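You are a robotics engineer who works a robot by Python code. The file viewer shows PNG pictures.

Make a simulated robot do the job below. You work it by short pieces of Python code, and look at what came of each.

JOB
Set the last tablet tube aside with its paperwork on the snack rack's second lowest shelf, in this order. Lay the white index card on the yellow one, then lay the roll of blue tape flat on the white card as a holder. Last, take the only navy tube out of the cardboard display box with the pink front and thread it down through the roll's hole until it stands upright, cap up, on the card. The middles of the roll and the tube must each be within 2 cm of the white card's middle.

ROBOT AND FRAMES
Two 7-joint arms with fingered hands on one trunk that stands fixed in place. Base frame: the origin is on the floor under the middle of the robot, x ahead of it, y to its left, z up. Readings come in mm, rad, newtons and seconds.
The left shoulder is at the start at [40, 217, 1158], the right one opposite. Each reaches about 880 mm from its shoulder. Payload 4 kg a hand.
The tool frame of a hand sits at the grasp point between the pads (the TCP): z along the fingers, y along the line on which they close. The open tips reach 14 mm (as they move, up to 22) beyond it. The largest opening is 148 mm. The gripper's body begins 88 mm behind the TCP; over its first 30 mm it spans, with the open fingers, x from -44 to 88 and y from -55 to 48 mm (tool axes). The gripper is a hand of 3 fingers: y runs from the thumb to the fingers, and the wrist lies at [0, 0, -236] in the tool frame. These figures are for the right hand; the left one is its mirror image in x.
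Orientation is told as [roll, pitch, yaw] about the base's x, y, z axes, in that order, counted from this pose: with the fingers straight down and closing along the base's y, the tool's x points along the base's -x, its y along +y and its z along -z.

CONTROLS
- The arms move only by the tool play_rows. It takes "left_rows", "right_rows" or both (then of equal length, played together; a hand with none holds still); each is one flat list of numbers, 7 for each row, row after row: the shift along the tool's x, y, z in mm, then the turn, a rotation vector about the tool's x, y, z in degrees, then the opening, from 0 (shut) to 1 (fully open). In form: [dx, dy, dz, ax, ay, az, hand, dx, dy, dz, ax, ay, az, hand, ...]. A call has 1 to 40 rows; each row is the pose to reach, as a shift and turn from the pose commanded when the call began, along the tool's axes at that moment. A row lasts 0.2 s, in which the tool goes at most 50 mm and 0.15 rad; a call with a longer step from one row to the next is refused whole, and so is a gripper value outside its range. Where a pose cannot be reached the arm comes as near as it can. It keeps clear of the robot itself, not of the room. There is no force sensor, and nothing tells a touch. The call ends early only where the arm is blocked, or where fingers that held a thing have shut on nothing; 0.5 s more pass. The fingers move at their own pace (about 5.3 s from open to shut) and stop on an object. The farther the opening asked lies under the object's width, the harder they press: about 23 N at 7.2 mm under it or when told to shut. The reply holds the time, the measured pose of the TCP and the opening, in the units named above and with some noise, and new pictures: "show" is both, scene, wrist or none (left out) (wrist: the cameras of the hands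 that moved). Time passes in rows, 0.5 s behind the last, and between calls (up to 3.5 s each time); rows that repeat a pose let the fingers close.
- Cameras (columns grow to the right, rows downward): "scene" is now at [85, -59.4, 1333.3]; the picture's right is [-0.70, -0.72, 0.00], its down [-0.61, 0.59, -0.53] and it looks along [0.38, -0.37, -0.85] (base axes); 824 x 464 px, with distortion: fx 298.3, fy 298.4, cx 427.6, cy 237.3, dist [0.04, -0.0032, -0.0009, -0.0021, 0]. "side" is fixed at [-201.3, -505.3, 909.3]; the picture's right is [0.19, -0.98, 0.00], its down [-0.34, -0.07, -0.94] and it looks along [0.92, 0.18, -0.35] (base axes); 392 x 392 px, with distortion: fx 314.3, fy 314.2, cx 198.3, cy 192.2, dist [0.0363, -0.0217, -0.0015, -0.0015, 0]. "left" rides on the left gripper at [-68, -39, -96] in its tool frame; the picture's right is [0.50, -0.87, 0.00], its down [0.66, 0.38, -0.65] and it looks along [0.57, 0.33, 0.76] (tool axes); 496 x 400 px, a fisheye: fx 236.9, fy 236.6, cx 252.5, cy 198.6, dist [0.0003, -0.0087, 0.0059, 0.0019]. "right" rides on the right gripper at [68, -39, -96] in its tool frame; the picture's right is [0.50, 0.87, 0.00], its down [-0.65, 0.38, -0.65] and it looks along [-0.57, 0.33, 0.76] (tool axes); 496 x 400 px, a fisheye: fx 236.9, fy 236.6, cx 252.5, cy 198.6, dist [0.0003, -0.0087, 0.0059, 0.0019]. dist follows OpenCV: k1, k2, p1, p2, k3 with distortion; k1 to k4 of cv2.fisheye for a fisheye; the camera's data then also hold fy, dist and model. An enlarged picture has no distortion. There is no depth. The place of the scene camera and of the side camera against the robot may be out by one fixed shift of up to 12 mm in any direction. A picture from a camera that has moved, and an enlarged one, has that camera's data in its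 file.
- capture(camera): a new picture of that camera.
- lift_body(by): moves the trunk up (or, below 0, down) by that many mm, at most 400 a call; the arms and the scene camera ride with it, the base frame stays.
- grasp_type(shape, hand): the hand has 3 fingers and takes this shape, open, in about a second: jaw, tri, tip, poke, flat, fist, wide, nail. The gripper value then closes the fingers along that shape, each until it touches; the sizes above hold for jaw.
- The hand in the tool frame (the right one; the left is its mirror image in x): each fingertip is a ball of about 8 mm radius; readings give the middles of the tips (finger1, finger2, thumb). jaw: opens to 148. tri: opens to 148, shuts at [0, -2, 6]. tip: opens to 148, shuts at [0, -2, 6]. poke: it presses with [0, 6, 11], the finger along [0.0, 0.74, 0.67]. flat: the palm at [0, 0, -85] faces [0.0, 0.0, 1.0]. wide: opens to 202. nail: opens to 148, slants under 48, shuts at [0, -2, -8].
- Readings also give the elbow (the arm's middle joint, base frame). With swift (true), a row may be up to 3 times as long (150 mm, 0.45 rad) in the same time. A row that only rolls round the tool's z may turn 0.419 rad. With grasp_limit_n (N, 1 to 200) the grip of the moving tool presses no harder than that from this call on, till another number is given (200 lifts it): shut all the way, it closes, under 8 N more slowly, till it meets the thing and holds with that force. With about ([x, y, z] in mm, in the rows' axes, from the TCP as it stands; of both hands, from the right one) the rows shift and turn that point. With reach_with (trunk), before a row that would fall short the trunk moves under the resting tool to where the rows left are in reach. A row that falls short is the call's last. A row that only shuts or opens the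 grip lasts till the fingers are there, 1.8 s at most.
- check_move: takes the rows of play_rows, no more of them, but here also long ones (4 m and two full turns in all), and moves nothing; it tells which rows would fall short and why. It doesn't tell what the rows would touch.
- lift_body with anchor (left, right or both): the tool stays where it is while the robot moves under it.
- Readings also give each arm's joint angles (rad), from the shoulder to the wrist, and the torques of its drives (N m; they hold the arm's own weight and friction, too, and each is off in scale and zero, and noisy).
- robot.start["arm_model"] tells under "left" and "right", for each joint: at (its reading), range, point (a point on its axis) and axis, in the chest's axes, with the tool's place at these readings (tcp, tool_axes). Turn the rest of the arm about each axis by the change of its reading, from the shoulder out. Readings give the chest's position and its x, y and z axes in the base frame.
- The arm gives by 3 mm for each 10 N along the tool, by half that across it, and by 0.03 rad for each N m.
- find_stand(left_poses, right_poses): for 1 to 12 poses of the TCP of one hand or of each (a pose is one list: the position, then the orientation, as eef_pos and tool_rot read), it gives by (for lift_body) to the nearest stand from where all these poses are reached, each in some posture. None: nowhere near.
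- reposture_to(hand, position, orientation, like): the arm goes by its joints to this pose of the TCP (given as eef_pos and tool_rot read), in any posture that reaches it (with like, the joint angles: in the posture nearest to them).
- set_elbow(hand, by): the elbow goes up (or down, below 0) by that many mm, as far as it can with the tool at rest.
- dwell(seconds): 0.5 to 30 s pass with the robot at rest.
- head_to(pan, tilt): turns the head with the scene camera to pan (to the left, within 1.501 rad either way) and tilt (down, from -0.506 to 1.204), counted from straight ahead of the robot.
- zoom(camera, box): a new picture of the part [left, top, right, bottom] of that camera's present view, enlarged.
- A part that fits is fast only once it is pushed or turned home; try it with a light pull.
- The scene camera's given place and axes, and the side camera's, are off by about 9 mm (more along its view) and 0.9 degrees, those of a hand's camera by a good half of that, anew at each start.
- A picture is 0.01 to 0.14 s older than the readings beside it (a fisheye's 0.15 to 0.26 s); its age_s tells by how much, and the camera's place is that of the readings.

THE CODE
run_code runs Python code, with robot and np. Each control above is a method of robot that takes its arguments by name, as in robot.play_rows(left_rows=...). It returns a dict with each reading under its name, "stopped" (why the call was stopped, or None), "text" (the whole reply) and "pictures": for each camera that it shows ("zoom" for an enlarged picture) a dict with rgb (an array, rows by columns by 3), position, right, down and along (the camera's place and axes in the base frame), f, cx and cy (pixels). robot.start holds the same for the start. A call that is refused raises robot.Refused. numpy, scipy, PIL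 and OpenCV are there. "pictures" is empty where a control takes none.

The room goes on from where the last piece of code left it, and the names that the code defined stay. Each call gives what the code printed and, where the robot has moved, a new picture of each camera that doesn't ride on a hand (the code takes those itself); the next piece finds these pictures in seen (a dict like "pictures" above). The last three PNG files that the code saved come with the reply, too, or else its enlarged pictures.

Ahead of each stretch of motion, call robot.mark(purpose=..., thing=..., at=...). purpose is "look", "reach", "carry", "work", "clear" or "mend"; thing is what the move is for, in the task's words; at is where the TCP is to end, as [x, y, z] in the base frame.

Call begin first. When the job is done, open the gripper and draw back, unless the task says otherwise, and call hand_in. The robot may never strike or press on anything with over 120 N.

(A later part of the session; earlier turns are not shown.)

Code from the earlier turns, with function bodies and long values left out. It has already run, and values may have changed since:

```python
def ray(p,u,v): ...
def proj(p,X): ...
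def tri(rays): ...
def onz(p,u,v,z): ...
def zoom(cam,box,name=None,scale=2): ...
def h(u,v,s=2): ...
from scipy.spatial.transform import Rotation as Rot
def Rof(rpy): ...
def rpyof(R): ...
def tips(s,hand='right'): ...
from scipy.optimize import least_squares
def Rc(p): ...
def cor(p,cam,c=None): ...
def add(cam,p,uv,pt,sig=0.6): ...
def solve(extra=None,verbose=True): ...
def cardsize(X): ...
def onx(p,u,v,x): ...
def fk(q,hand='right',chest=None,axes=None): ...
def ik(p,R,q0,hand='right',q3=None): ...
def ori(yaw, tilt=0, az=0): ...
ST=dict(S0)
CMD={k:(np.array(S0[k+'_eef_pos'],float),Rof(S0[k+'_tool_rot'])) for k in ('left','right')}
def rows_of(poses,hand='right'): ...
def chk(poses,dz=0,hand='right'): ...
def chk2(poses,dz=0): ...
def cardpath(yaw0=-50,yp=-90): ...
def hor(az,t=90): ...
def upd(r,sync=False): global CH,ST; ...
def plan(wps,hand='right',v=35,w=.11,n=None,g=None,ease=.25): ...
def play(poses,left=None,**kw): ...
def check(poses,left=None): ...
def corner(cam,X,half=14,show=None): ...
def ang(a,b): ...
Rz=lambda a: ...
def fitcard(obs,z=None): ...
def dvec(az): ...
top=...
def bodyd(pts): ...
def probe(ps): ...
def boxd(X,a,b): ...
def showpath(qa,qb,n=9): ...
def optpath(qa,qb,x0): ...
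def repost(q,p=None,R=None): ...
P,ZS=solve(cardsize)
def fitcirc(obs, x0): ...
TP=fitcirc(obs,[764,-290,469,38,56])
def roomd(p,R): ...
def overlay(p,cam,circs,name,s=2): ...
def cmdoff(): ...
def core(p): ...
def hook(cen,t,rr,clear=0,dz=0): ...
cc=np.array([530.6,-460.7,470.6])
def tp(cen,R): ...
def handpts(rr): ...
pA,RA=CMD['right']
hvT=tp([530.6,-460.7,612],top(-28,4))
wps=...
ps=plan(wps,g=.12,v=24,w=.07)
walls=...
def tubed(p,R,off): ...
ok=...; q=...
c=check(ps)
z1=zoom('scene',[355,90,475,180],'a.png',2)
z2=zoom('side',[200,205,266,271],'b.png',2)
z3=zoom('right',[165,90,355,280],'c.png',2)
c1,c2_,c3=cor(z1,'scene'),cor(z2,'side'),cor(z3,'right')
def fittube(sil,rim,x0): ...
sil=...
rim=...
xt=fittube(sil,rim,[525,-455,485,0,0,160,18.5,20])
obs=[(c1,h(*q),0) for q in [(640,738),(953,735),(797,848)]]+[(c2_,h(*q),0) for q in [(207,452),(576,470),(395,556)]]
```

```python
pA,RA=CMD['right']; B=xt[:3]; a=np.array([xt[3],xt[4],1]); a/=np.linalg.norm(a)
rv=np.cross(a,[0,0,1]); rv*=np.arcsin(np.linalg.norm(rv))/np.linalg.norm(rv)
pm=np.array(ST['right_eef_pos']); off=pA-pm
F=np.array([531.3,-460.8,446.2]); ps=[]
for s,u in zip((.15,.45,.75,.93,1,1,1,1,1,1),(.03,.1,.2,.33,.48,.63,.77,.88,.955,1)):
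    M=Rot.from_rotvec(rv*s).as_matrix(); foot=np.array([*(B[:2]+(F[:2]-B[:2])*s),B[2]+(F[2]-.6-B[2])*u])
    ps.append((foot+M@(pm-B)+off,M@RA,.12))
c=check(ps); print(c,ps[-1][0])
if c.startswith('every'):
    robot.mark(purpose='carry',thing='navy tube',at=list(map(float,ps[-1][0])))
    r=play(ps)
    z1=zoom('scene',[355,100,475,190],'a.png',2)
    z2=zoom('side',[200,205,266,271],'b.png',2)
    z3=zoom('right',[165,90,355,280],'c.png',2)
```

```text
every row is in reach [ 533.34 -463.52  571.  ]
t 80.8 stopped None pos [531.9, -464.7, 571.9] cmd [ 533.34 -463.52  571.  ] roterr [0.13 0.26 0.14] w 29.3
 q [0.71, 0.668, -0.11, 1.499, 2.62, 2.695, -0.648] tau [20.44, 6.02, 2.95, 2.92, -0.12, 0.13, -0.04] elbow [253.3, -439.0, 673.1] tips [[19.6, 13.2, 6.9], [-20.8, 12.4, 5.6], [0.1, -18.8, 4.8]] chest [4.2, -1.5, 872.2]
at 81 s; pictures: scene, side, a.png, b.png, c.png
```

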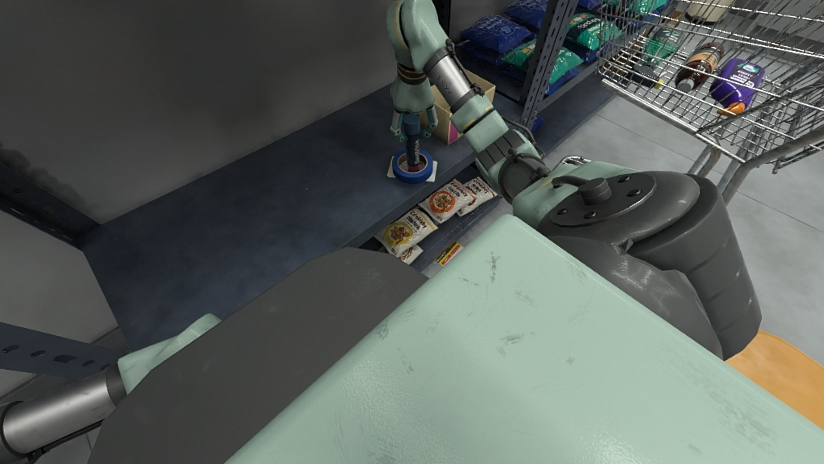

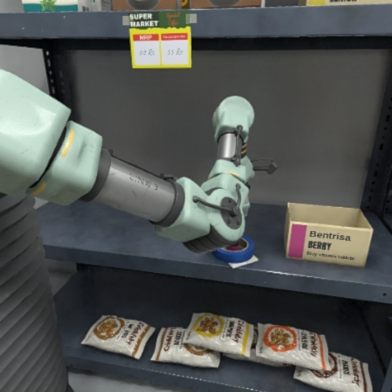

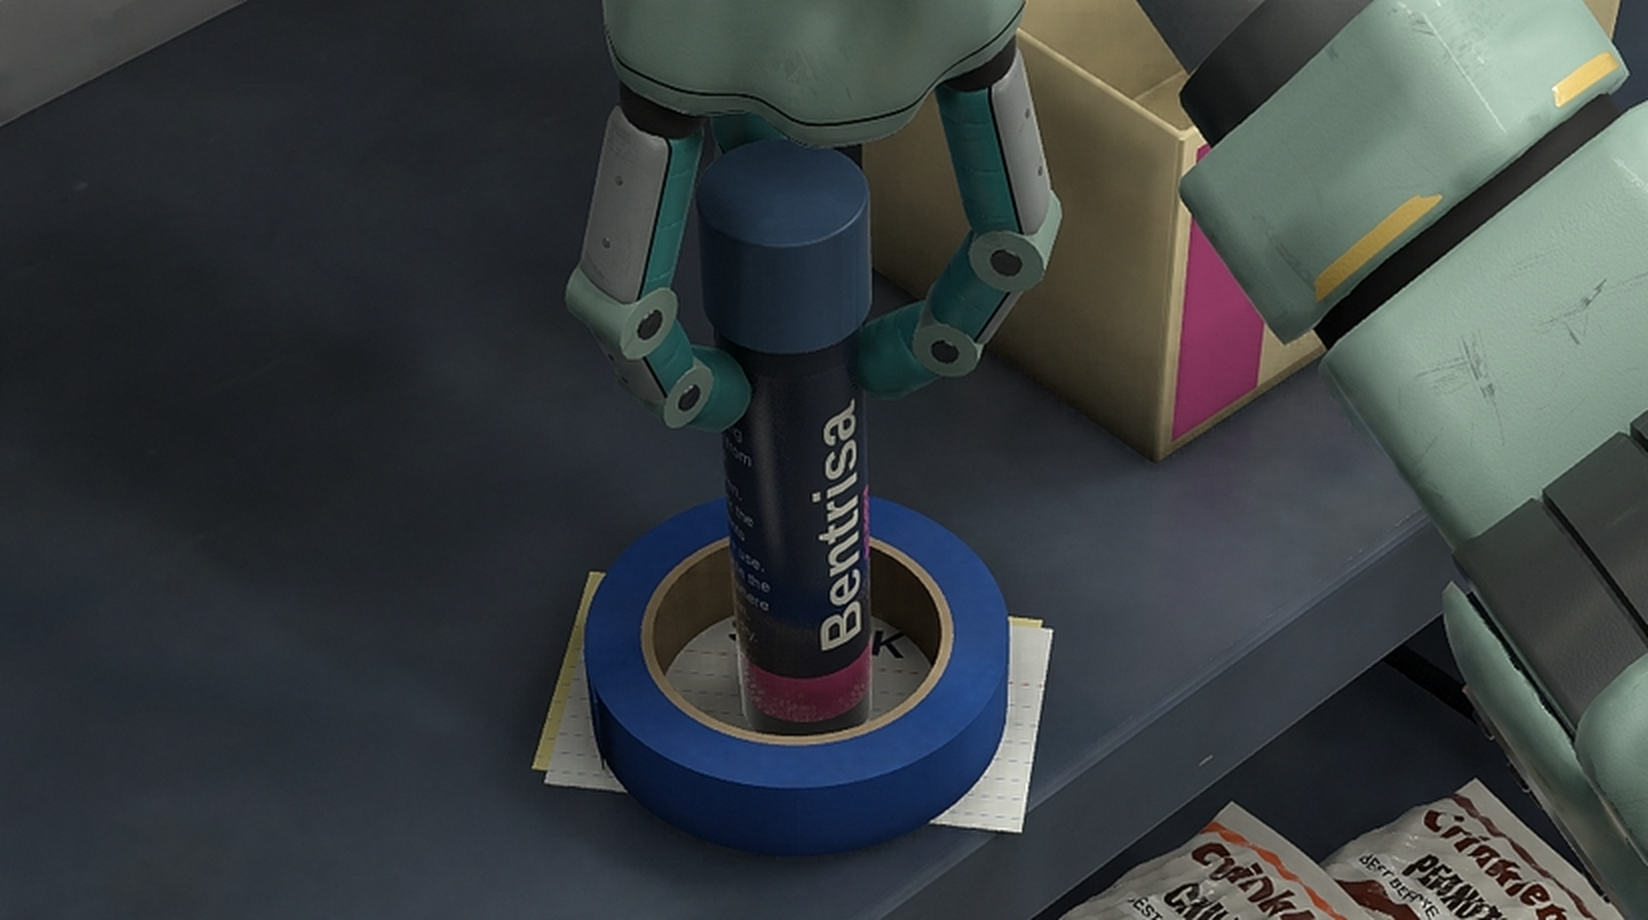

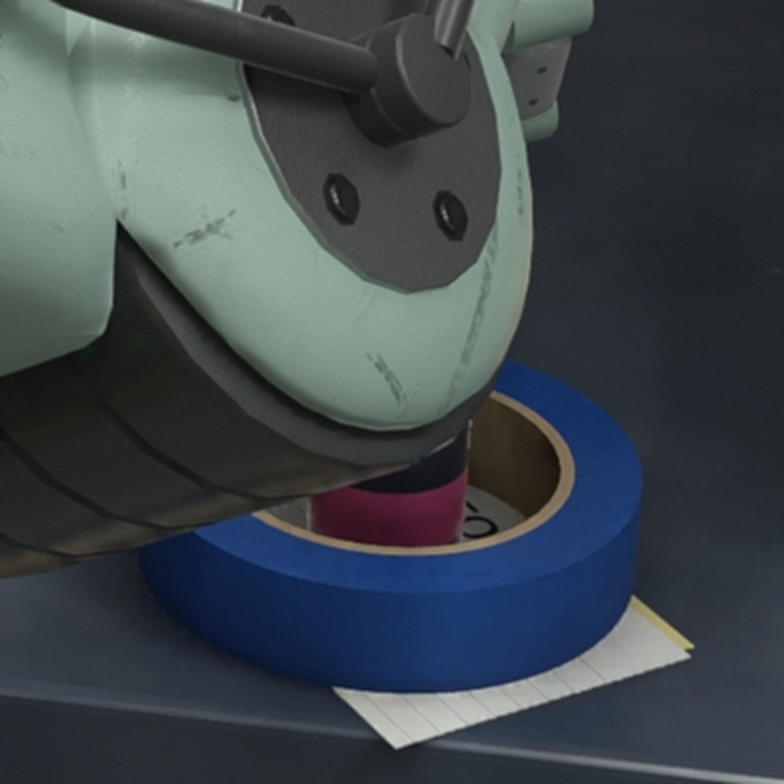

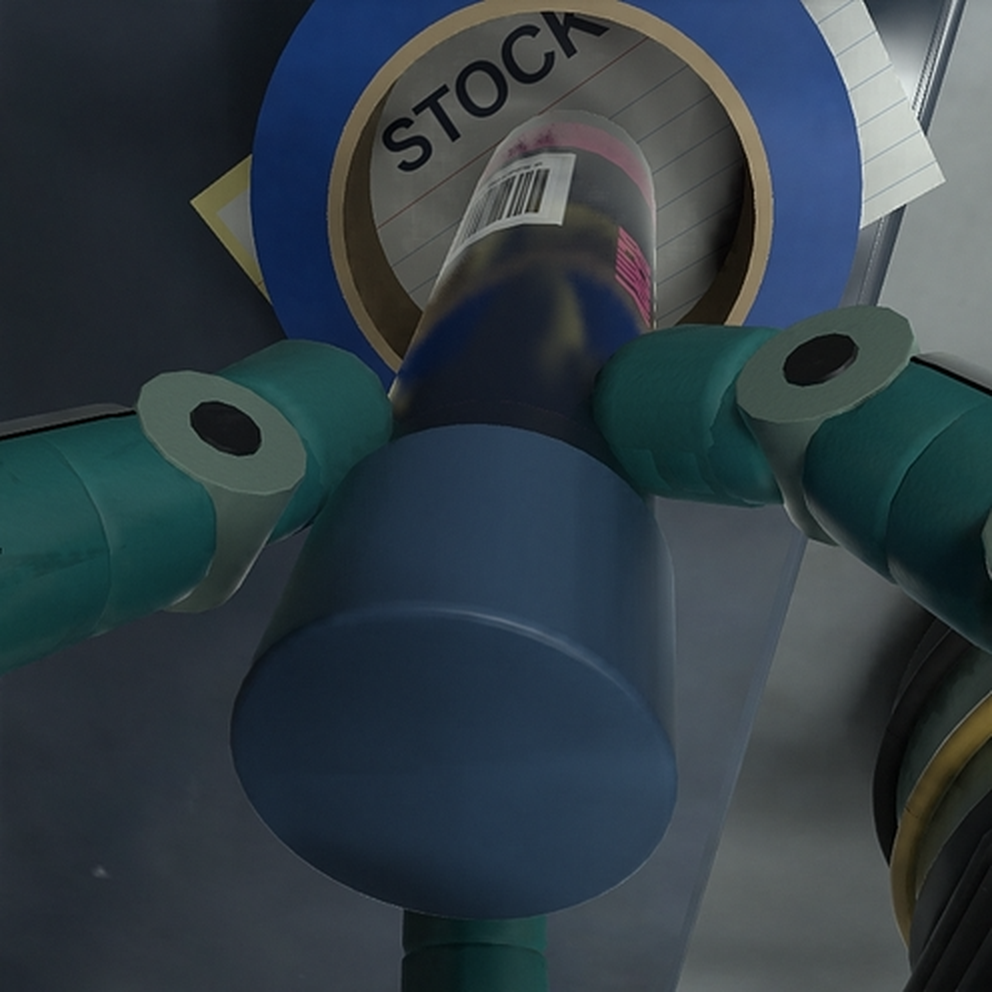

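```python
c1,c2_,c3=cor(z1,'scene'),cor(z2,'side'),cor(z3,'right')
sil=[(c1,q,0) for q in [(738,660),(872,660),(869,450)]]+[(c1,q,1) for q in [(701,260),(871,250)]]+[(c2_,q,0) for q in [(308,510),(466,490)]]+[(c3,q,0) for q in [(471,200),(421,320),(657,240),(657,320)]]+[(c3,q,1) for q in [(269,625),(677,720)]]
rim=[(c3,q,0) for q in [(568,110),(522,125),(622,130)]]+[(c1,q,1) for q in [(775,140),(785,246),(715,163),(853,163)]]+[(c3,q,1) for q in [(490,920),(230,732),(420,607),(300,856),(630,879)]]
xt=fittube(sil,rim,[531,-461,446,0,0,160,18.5,20])
pA,RA=CMD['right']
if np.degrees(np.hypot(*xt[3:5]))<2.5 and xt[2]<449:
    end=np.array([440,-440,655.])
    ps=plan([(pA+[-1,1,35],RA),(pA+[-4,2,66],top(-26,11)),(end,top(-26,18))],g=.47,v=22,n=11)
    c=check([(pA,RA,.47)]+ps); print(c,[p[0].round() for p in ps]); HP=handpts(43); print([round(roomd(p,R)) for p,R,g in ps])
    robot.mark(purpose='clear',thing='navy tube',at=list(map(float,end)))
    r=play([(pA,RA,.47)])
    z3=zoom('right',[145,90,375,320],'c.png',2)
    z1=zoom('scene',[355,100,475,190],'a.png',1)
```

```text
foot [ 528.8  -460.48  445.82] lean deg [0.49 0.18] L,rb,rc [159.5   17.71  19.64] [ 0.5 -0.6 -0.1  0.3 -0.5 -0.8  0.3  0.  -0.1  0.5  0.5 -0.1  0.4 -0.1 -0.2 -0.2  0.3 -0.4  0.2 -0.3 -0.2 -0.   0.4 -0.4  0.2 -0.2]
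every row is in reach [array([ 533., -463.,  577.]), array([ 533., -463.,  589.]), array([ 532., -463.,  606.]), array([ 531., -462.,  626.]), array([ 528., -461.,  639.]), array([ 521., -459.,  644.]), array([ 507., -456.,  649.]), array([ 488., -451.,  652.]), array([ 467., -446.,  654.]), array([ 450., -442.,  655.]), array([ 440., -440.,  655.])]
[76, 67, 57, 42, 32, 25, 18, 16, 24, 35, 43]
t 82.1 stopped None pos [534.6, -464.3, 571.8] cmd [ 533.34 -463.52  571.  ] roterr [0.13 0.26 0.14] w 69.6
 q [0.712, 0.665, -0.106, 1.492, 2.62, 2.688, -0.649] tau [19.48, 5.84, 3.17, 2.99, -0.13, 0.0, -0.05] elbow [253.5, -440.3, 676.5] tips [[37.1, 21.4, 5.9], [-37.1, 21.4, 5.4], [-0.1, -41.9, 5.2]] chest [4.2, -1.5, 872.2]
at 82 s; pictures: scene, side, c.png, a.png
```

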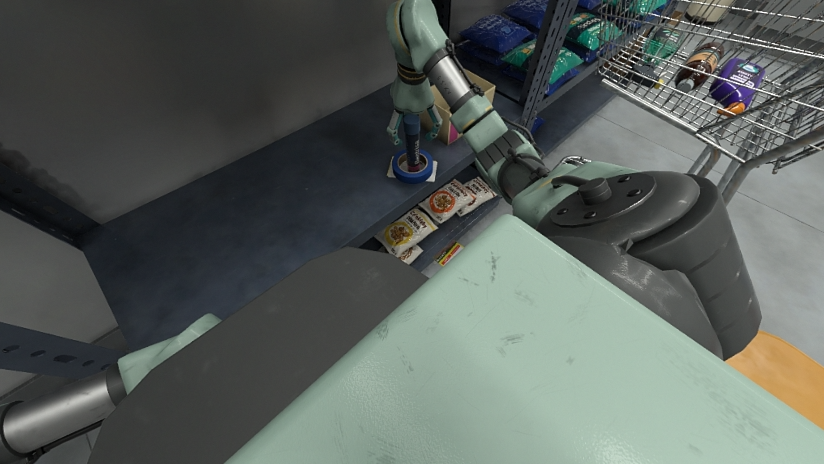

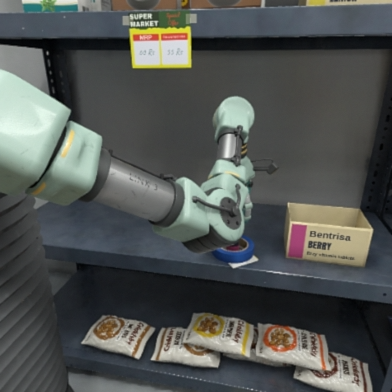

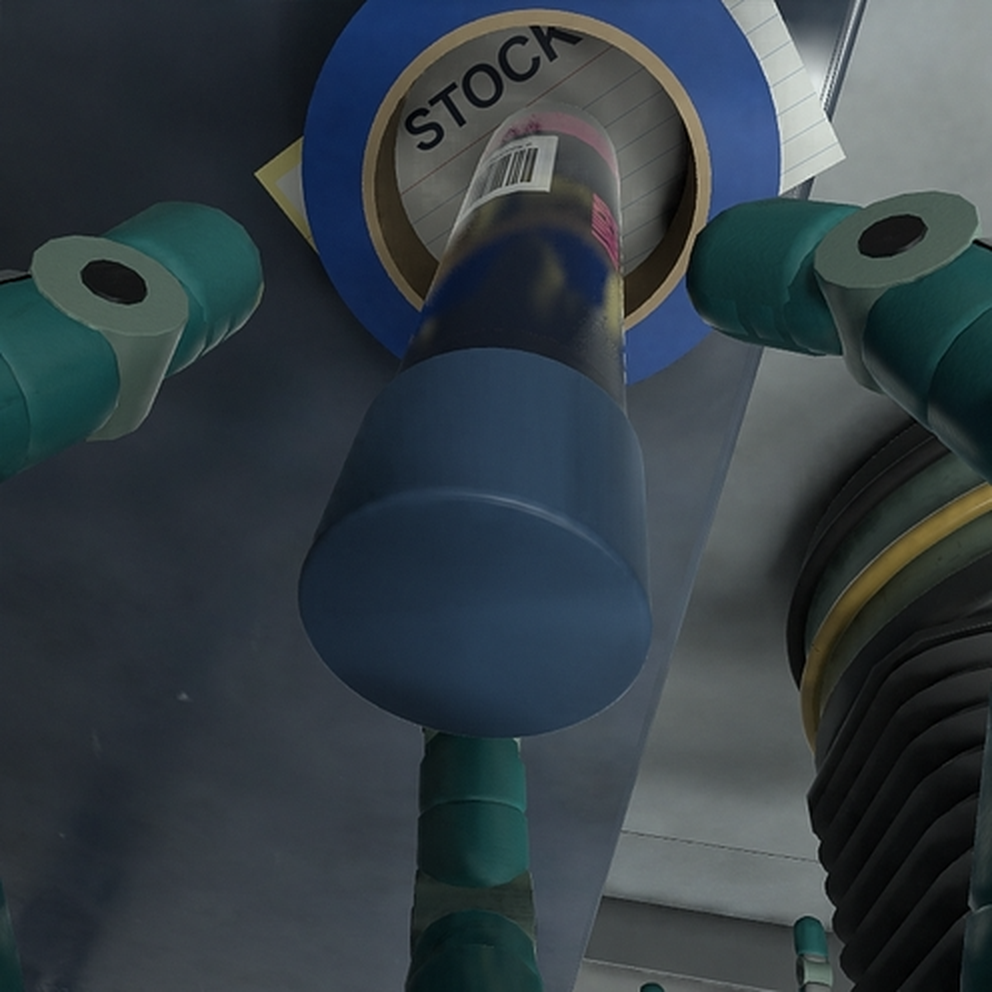

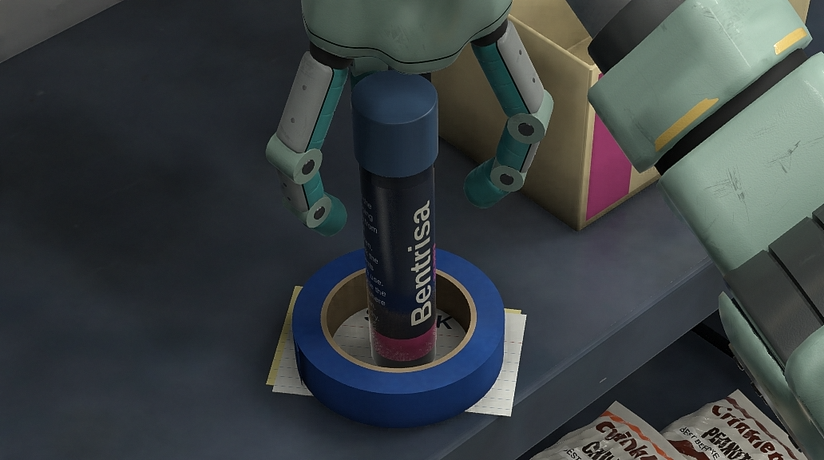

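```python
end=np.array([435,-485,650.])
ps=plan([(pA+[-2,1,35],RA),(pA+[-5,-1,63],top(-22,11)),(end,top(-20,16))],g=.8,v=22,n=11)
c=check(ps); HP=handpts(50)
def dtube(p,R):
    X=p+HP[:,:3]@R.T; return round((np.hypot(np.maximum(0,np.linalg.norm(X[:,:2]-[530,-460.5],axis=1)-20),np.maximum(0,X[:,2]-606))-HP[:,3]).min())
print(c,[(round(roomd(p,R)),dtube(p,R)) for p,R,g in ps])
if c.startswith('every') and min(dtube(p,R) for p,R,g in ps)>10:
    robot.mark(purpose='clear',thing='navy tube',at=list(map(float,end)))
    r=play(ps)
    z1=zoom('scene',[355,100,475,190],'a.png',2)
    pr=robot.capture(camera='right')['pictures']['right']
    overlay(pr,'right',[([530.7,-460.8,470.6],56),([530.7,-460.8,605.5],19.6),([530.7,-460.8,446.3],17.7)],'b.png')
    z2=zoom('side',[190,150,390,290],'c.png',2)
```

```text
every row is in reach [(75, 17), (67, 17), (56, 17), (43, 18), (34, 22), (30, 25), (27, 31), (30, 40), (41, 45), (53, 52), (61, 58)]
t 84.8 stopped None pos [435.5, -484.4, 650.0] cmd [ 435. -485.  650.] roterr [0.06 0.18 0.02] w 117.3
 q [0.476, 0.974, 0.054, 1.972, 2.822, 2.882, -0.689] tau [12.56, 8.83, 4.59, 1.52, -0.13, -0.1, 0.02] elbow [160.5, -518.7, 703.3] tips [[58.3, 34.6, 6.2], [-58.0, 34.1, 5.9], [0.1, -67.7, 6.0]] chest [2.7, -0.5, 871.0]
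at 85 s; pictures: scene, side, a.png, b.png, c.png
```

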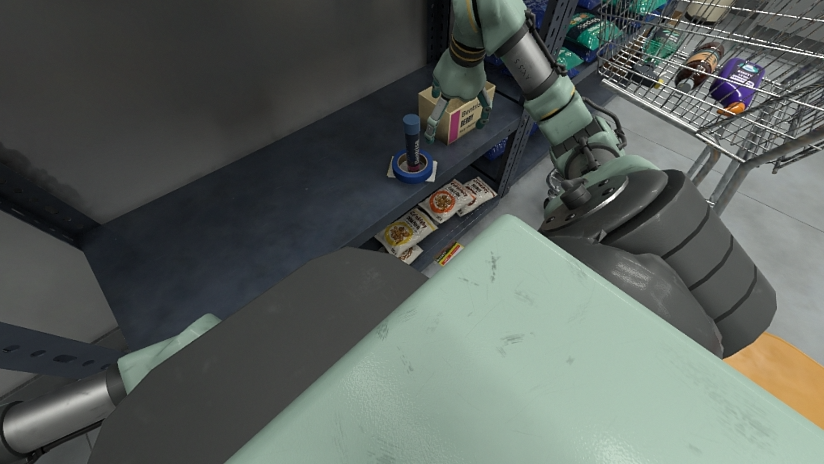

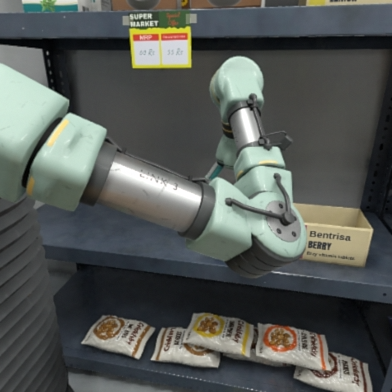

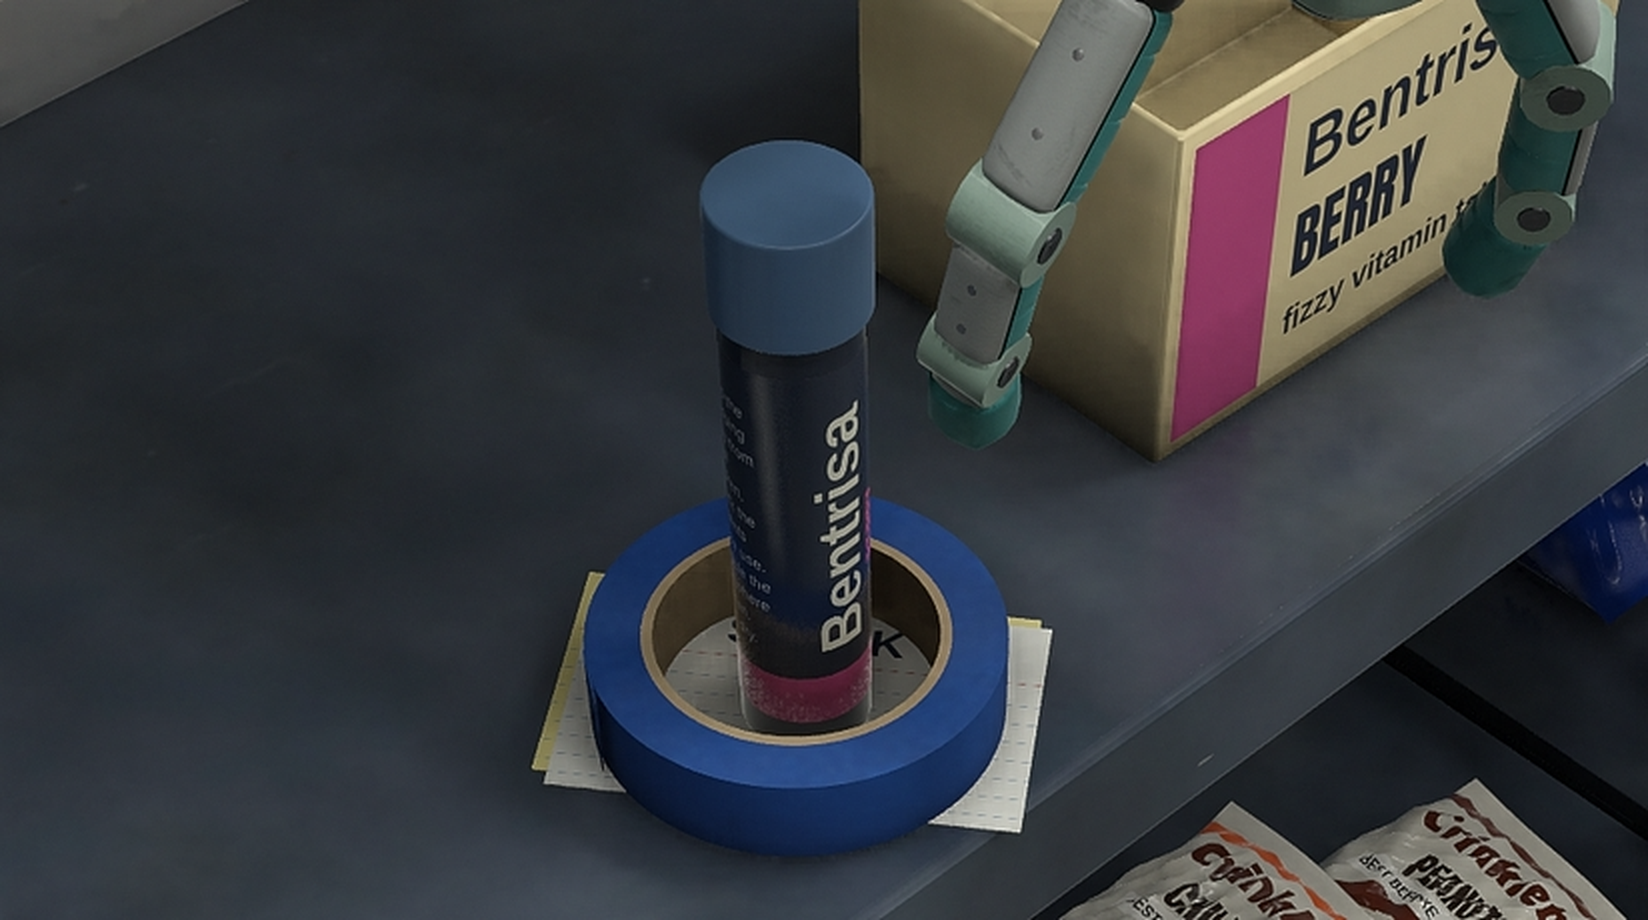

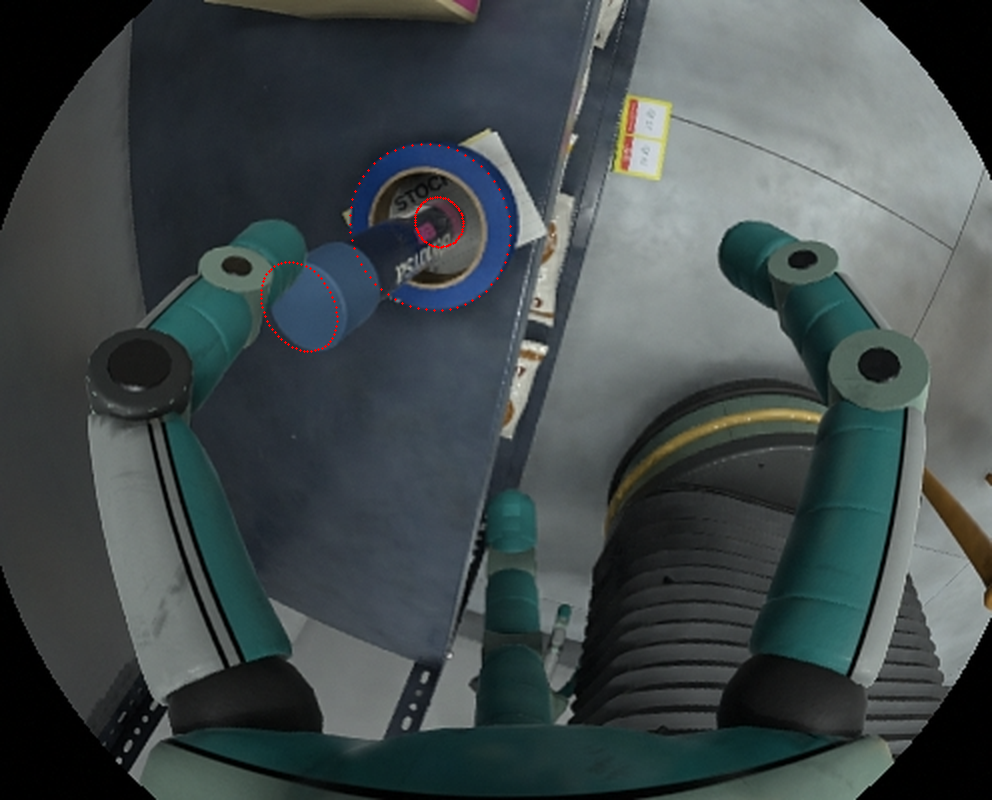

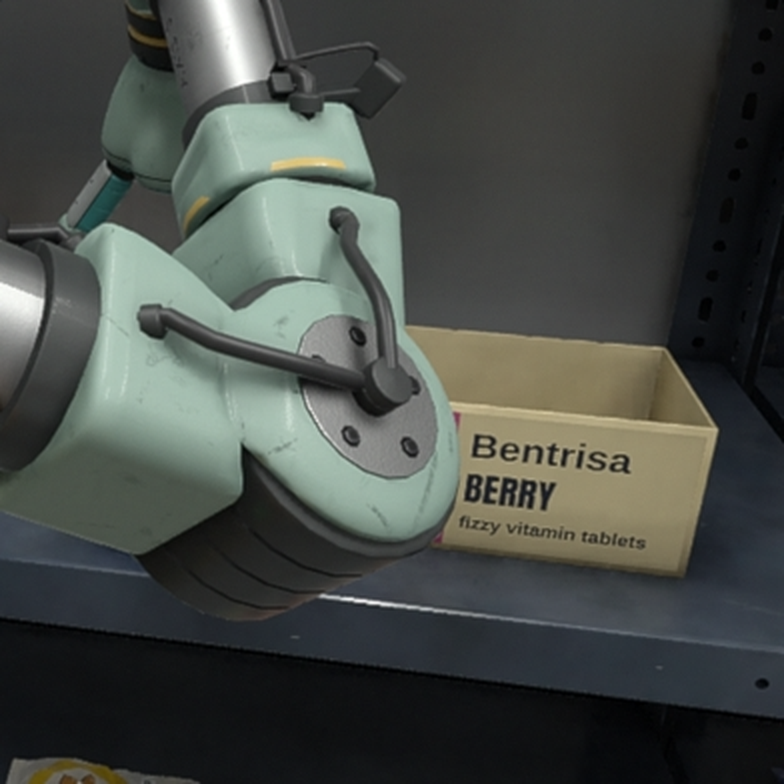

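Request:
hand_in()

```text
Handed in.
```

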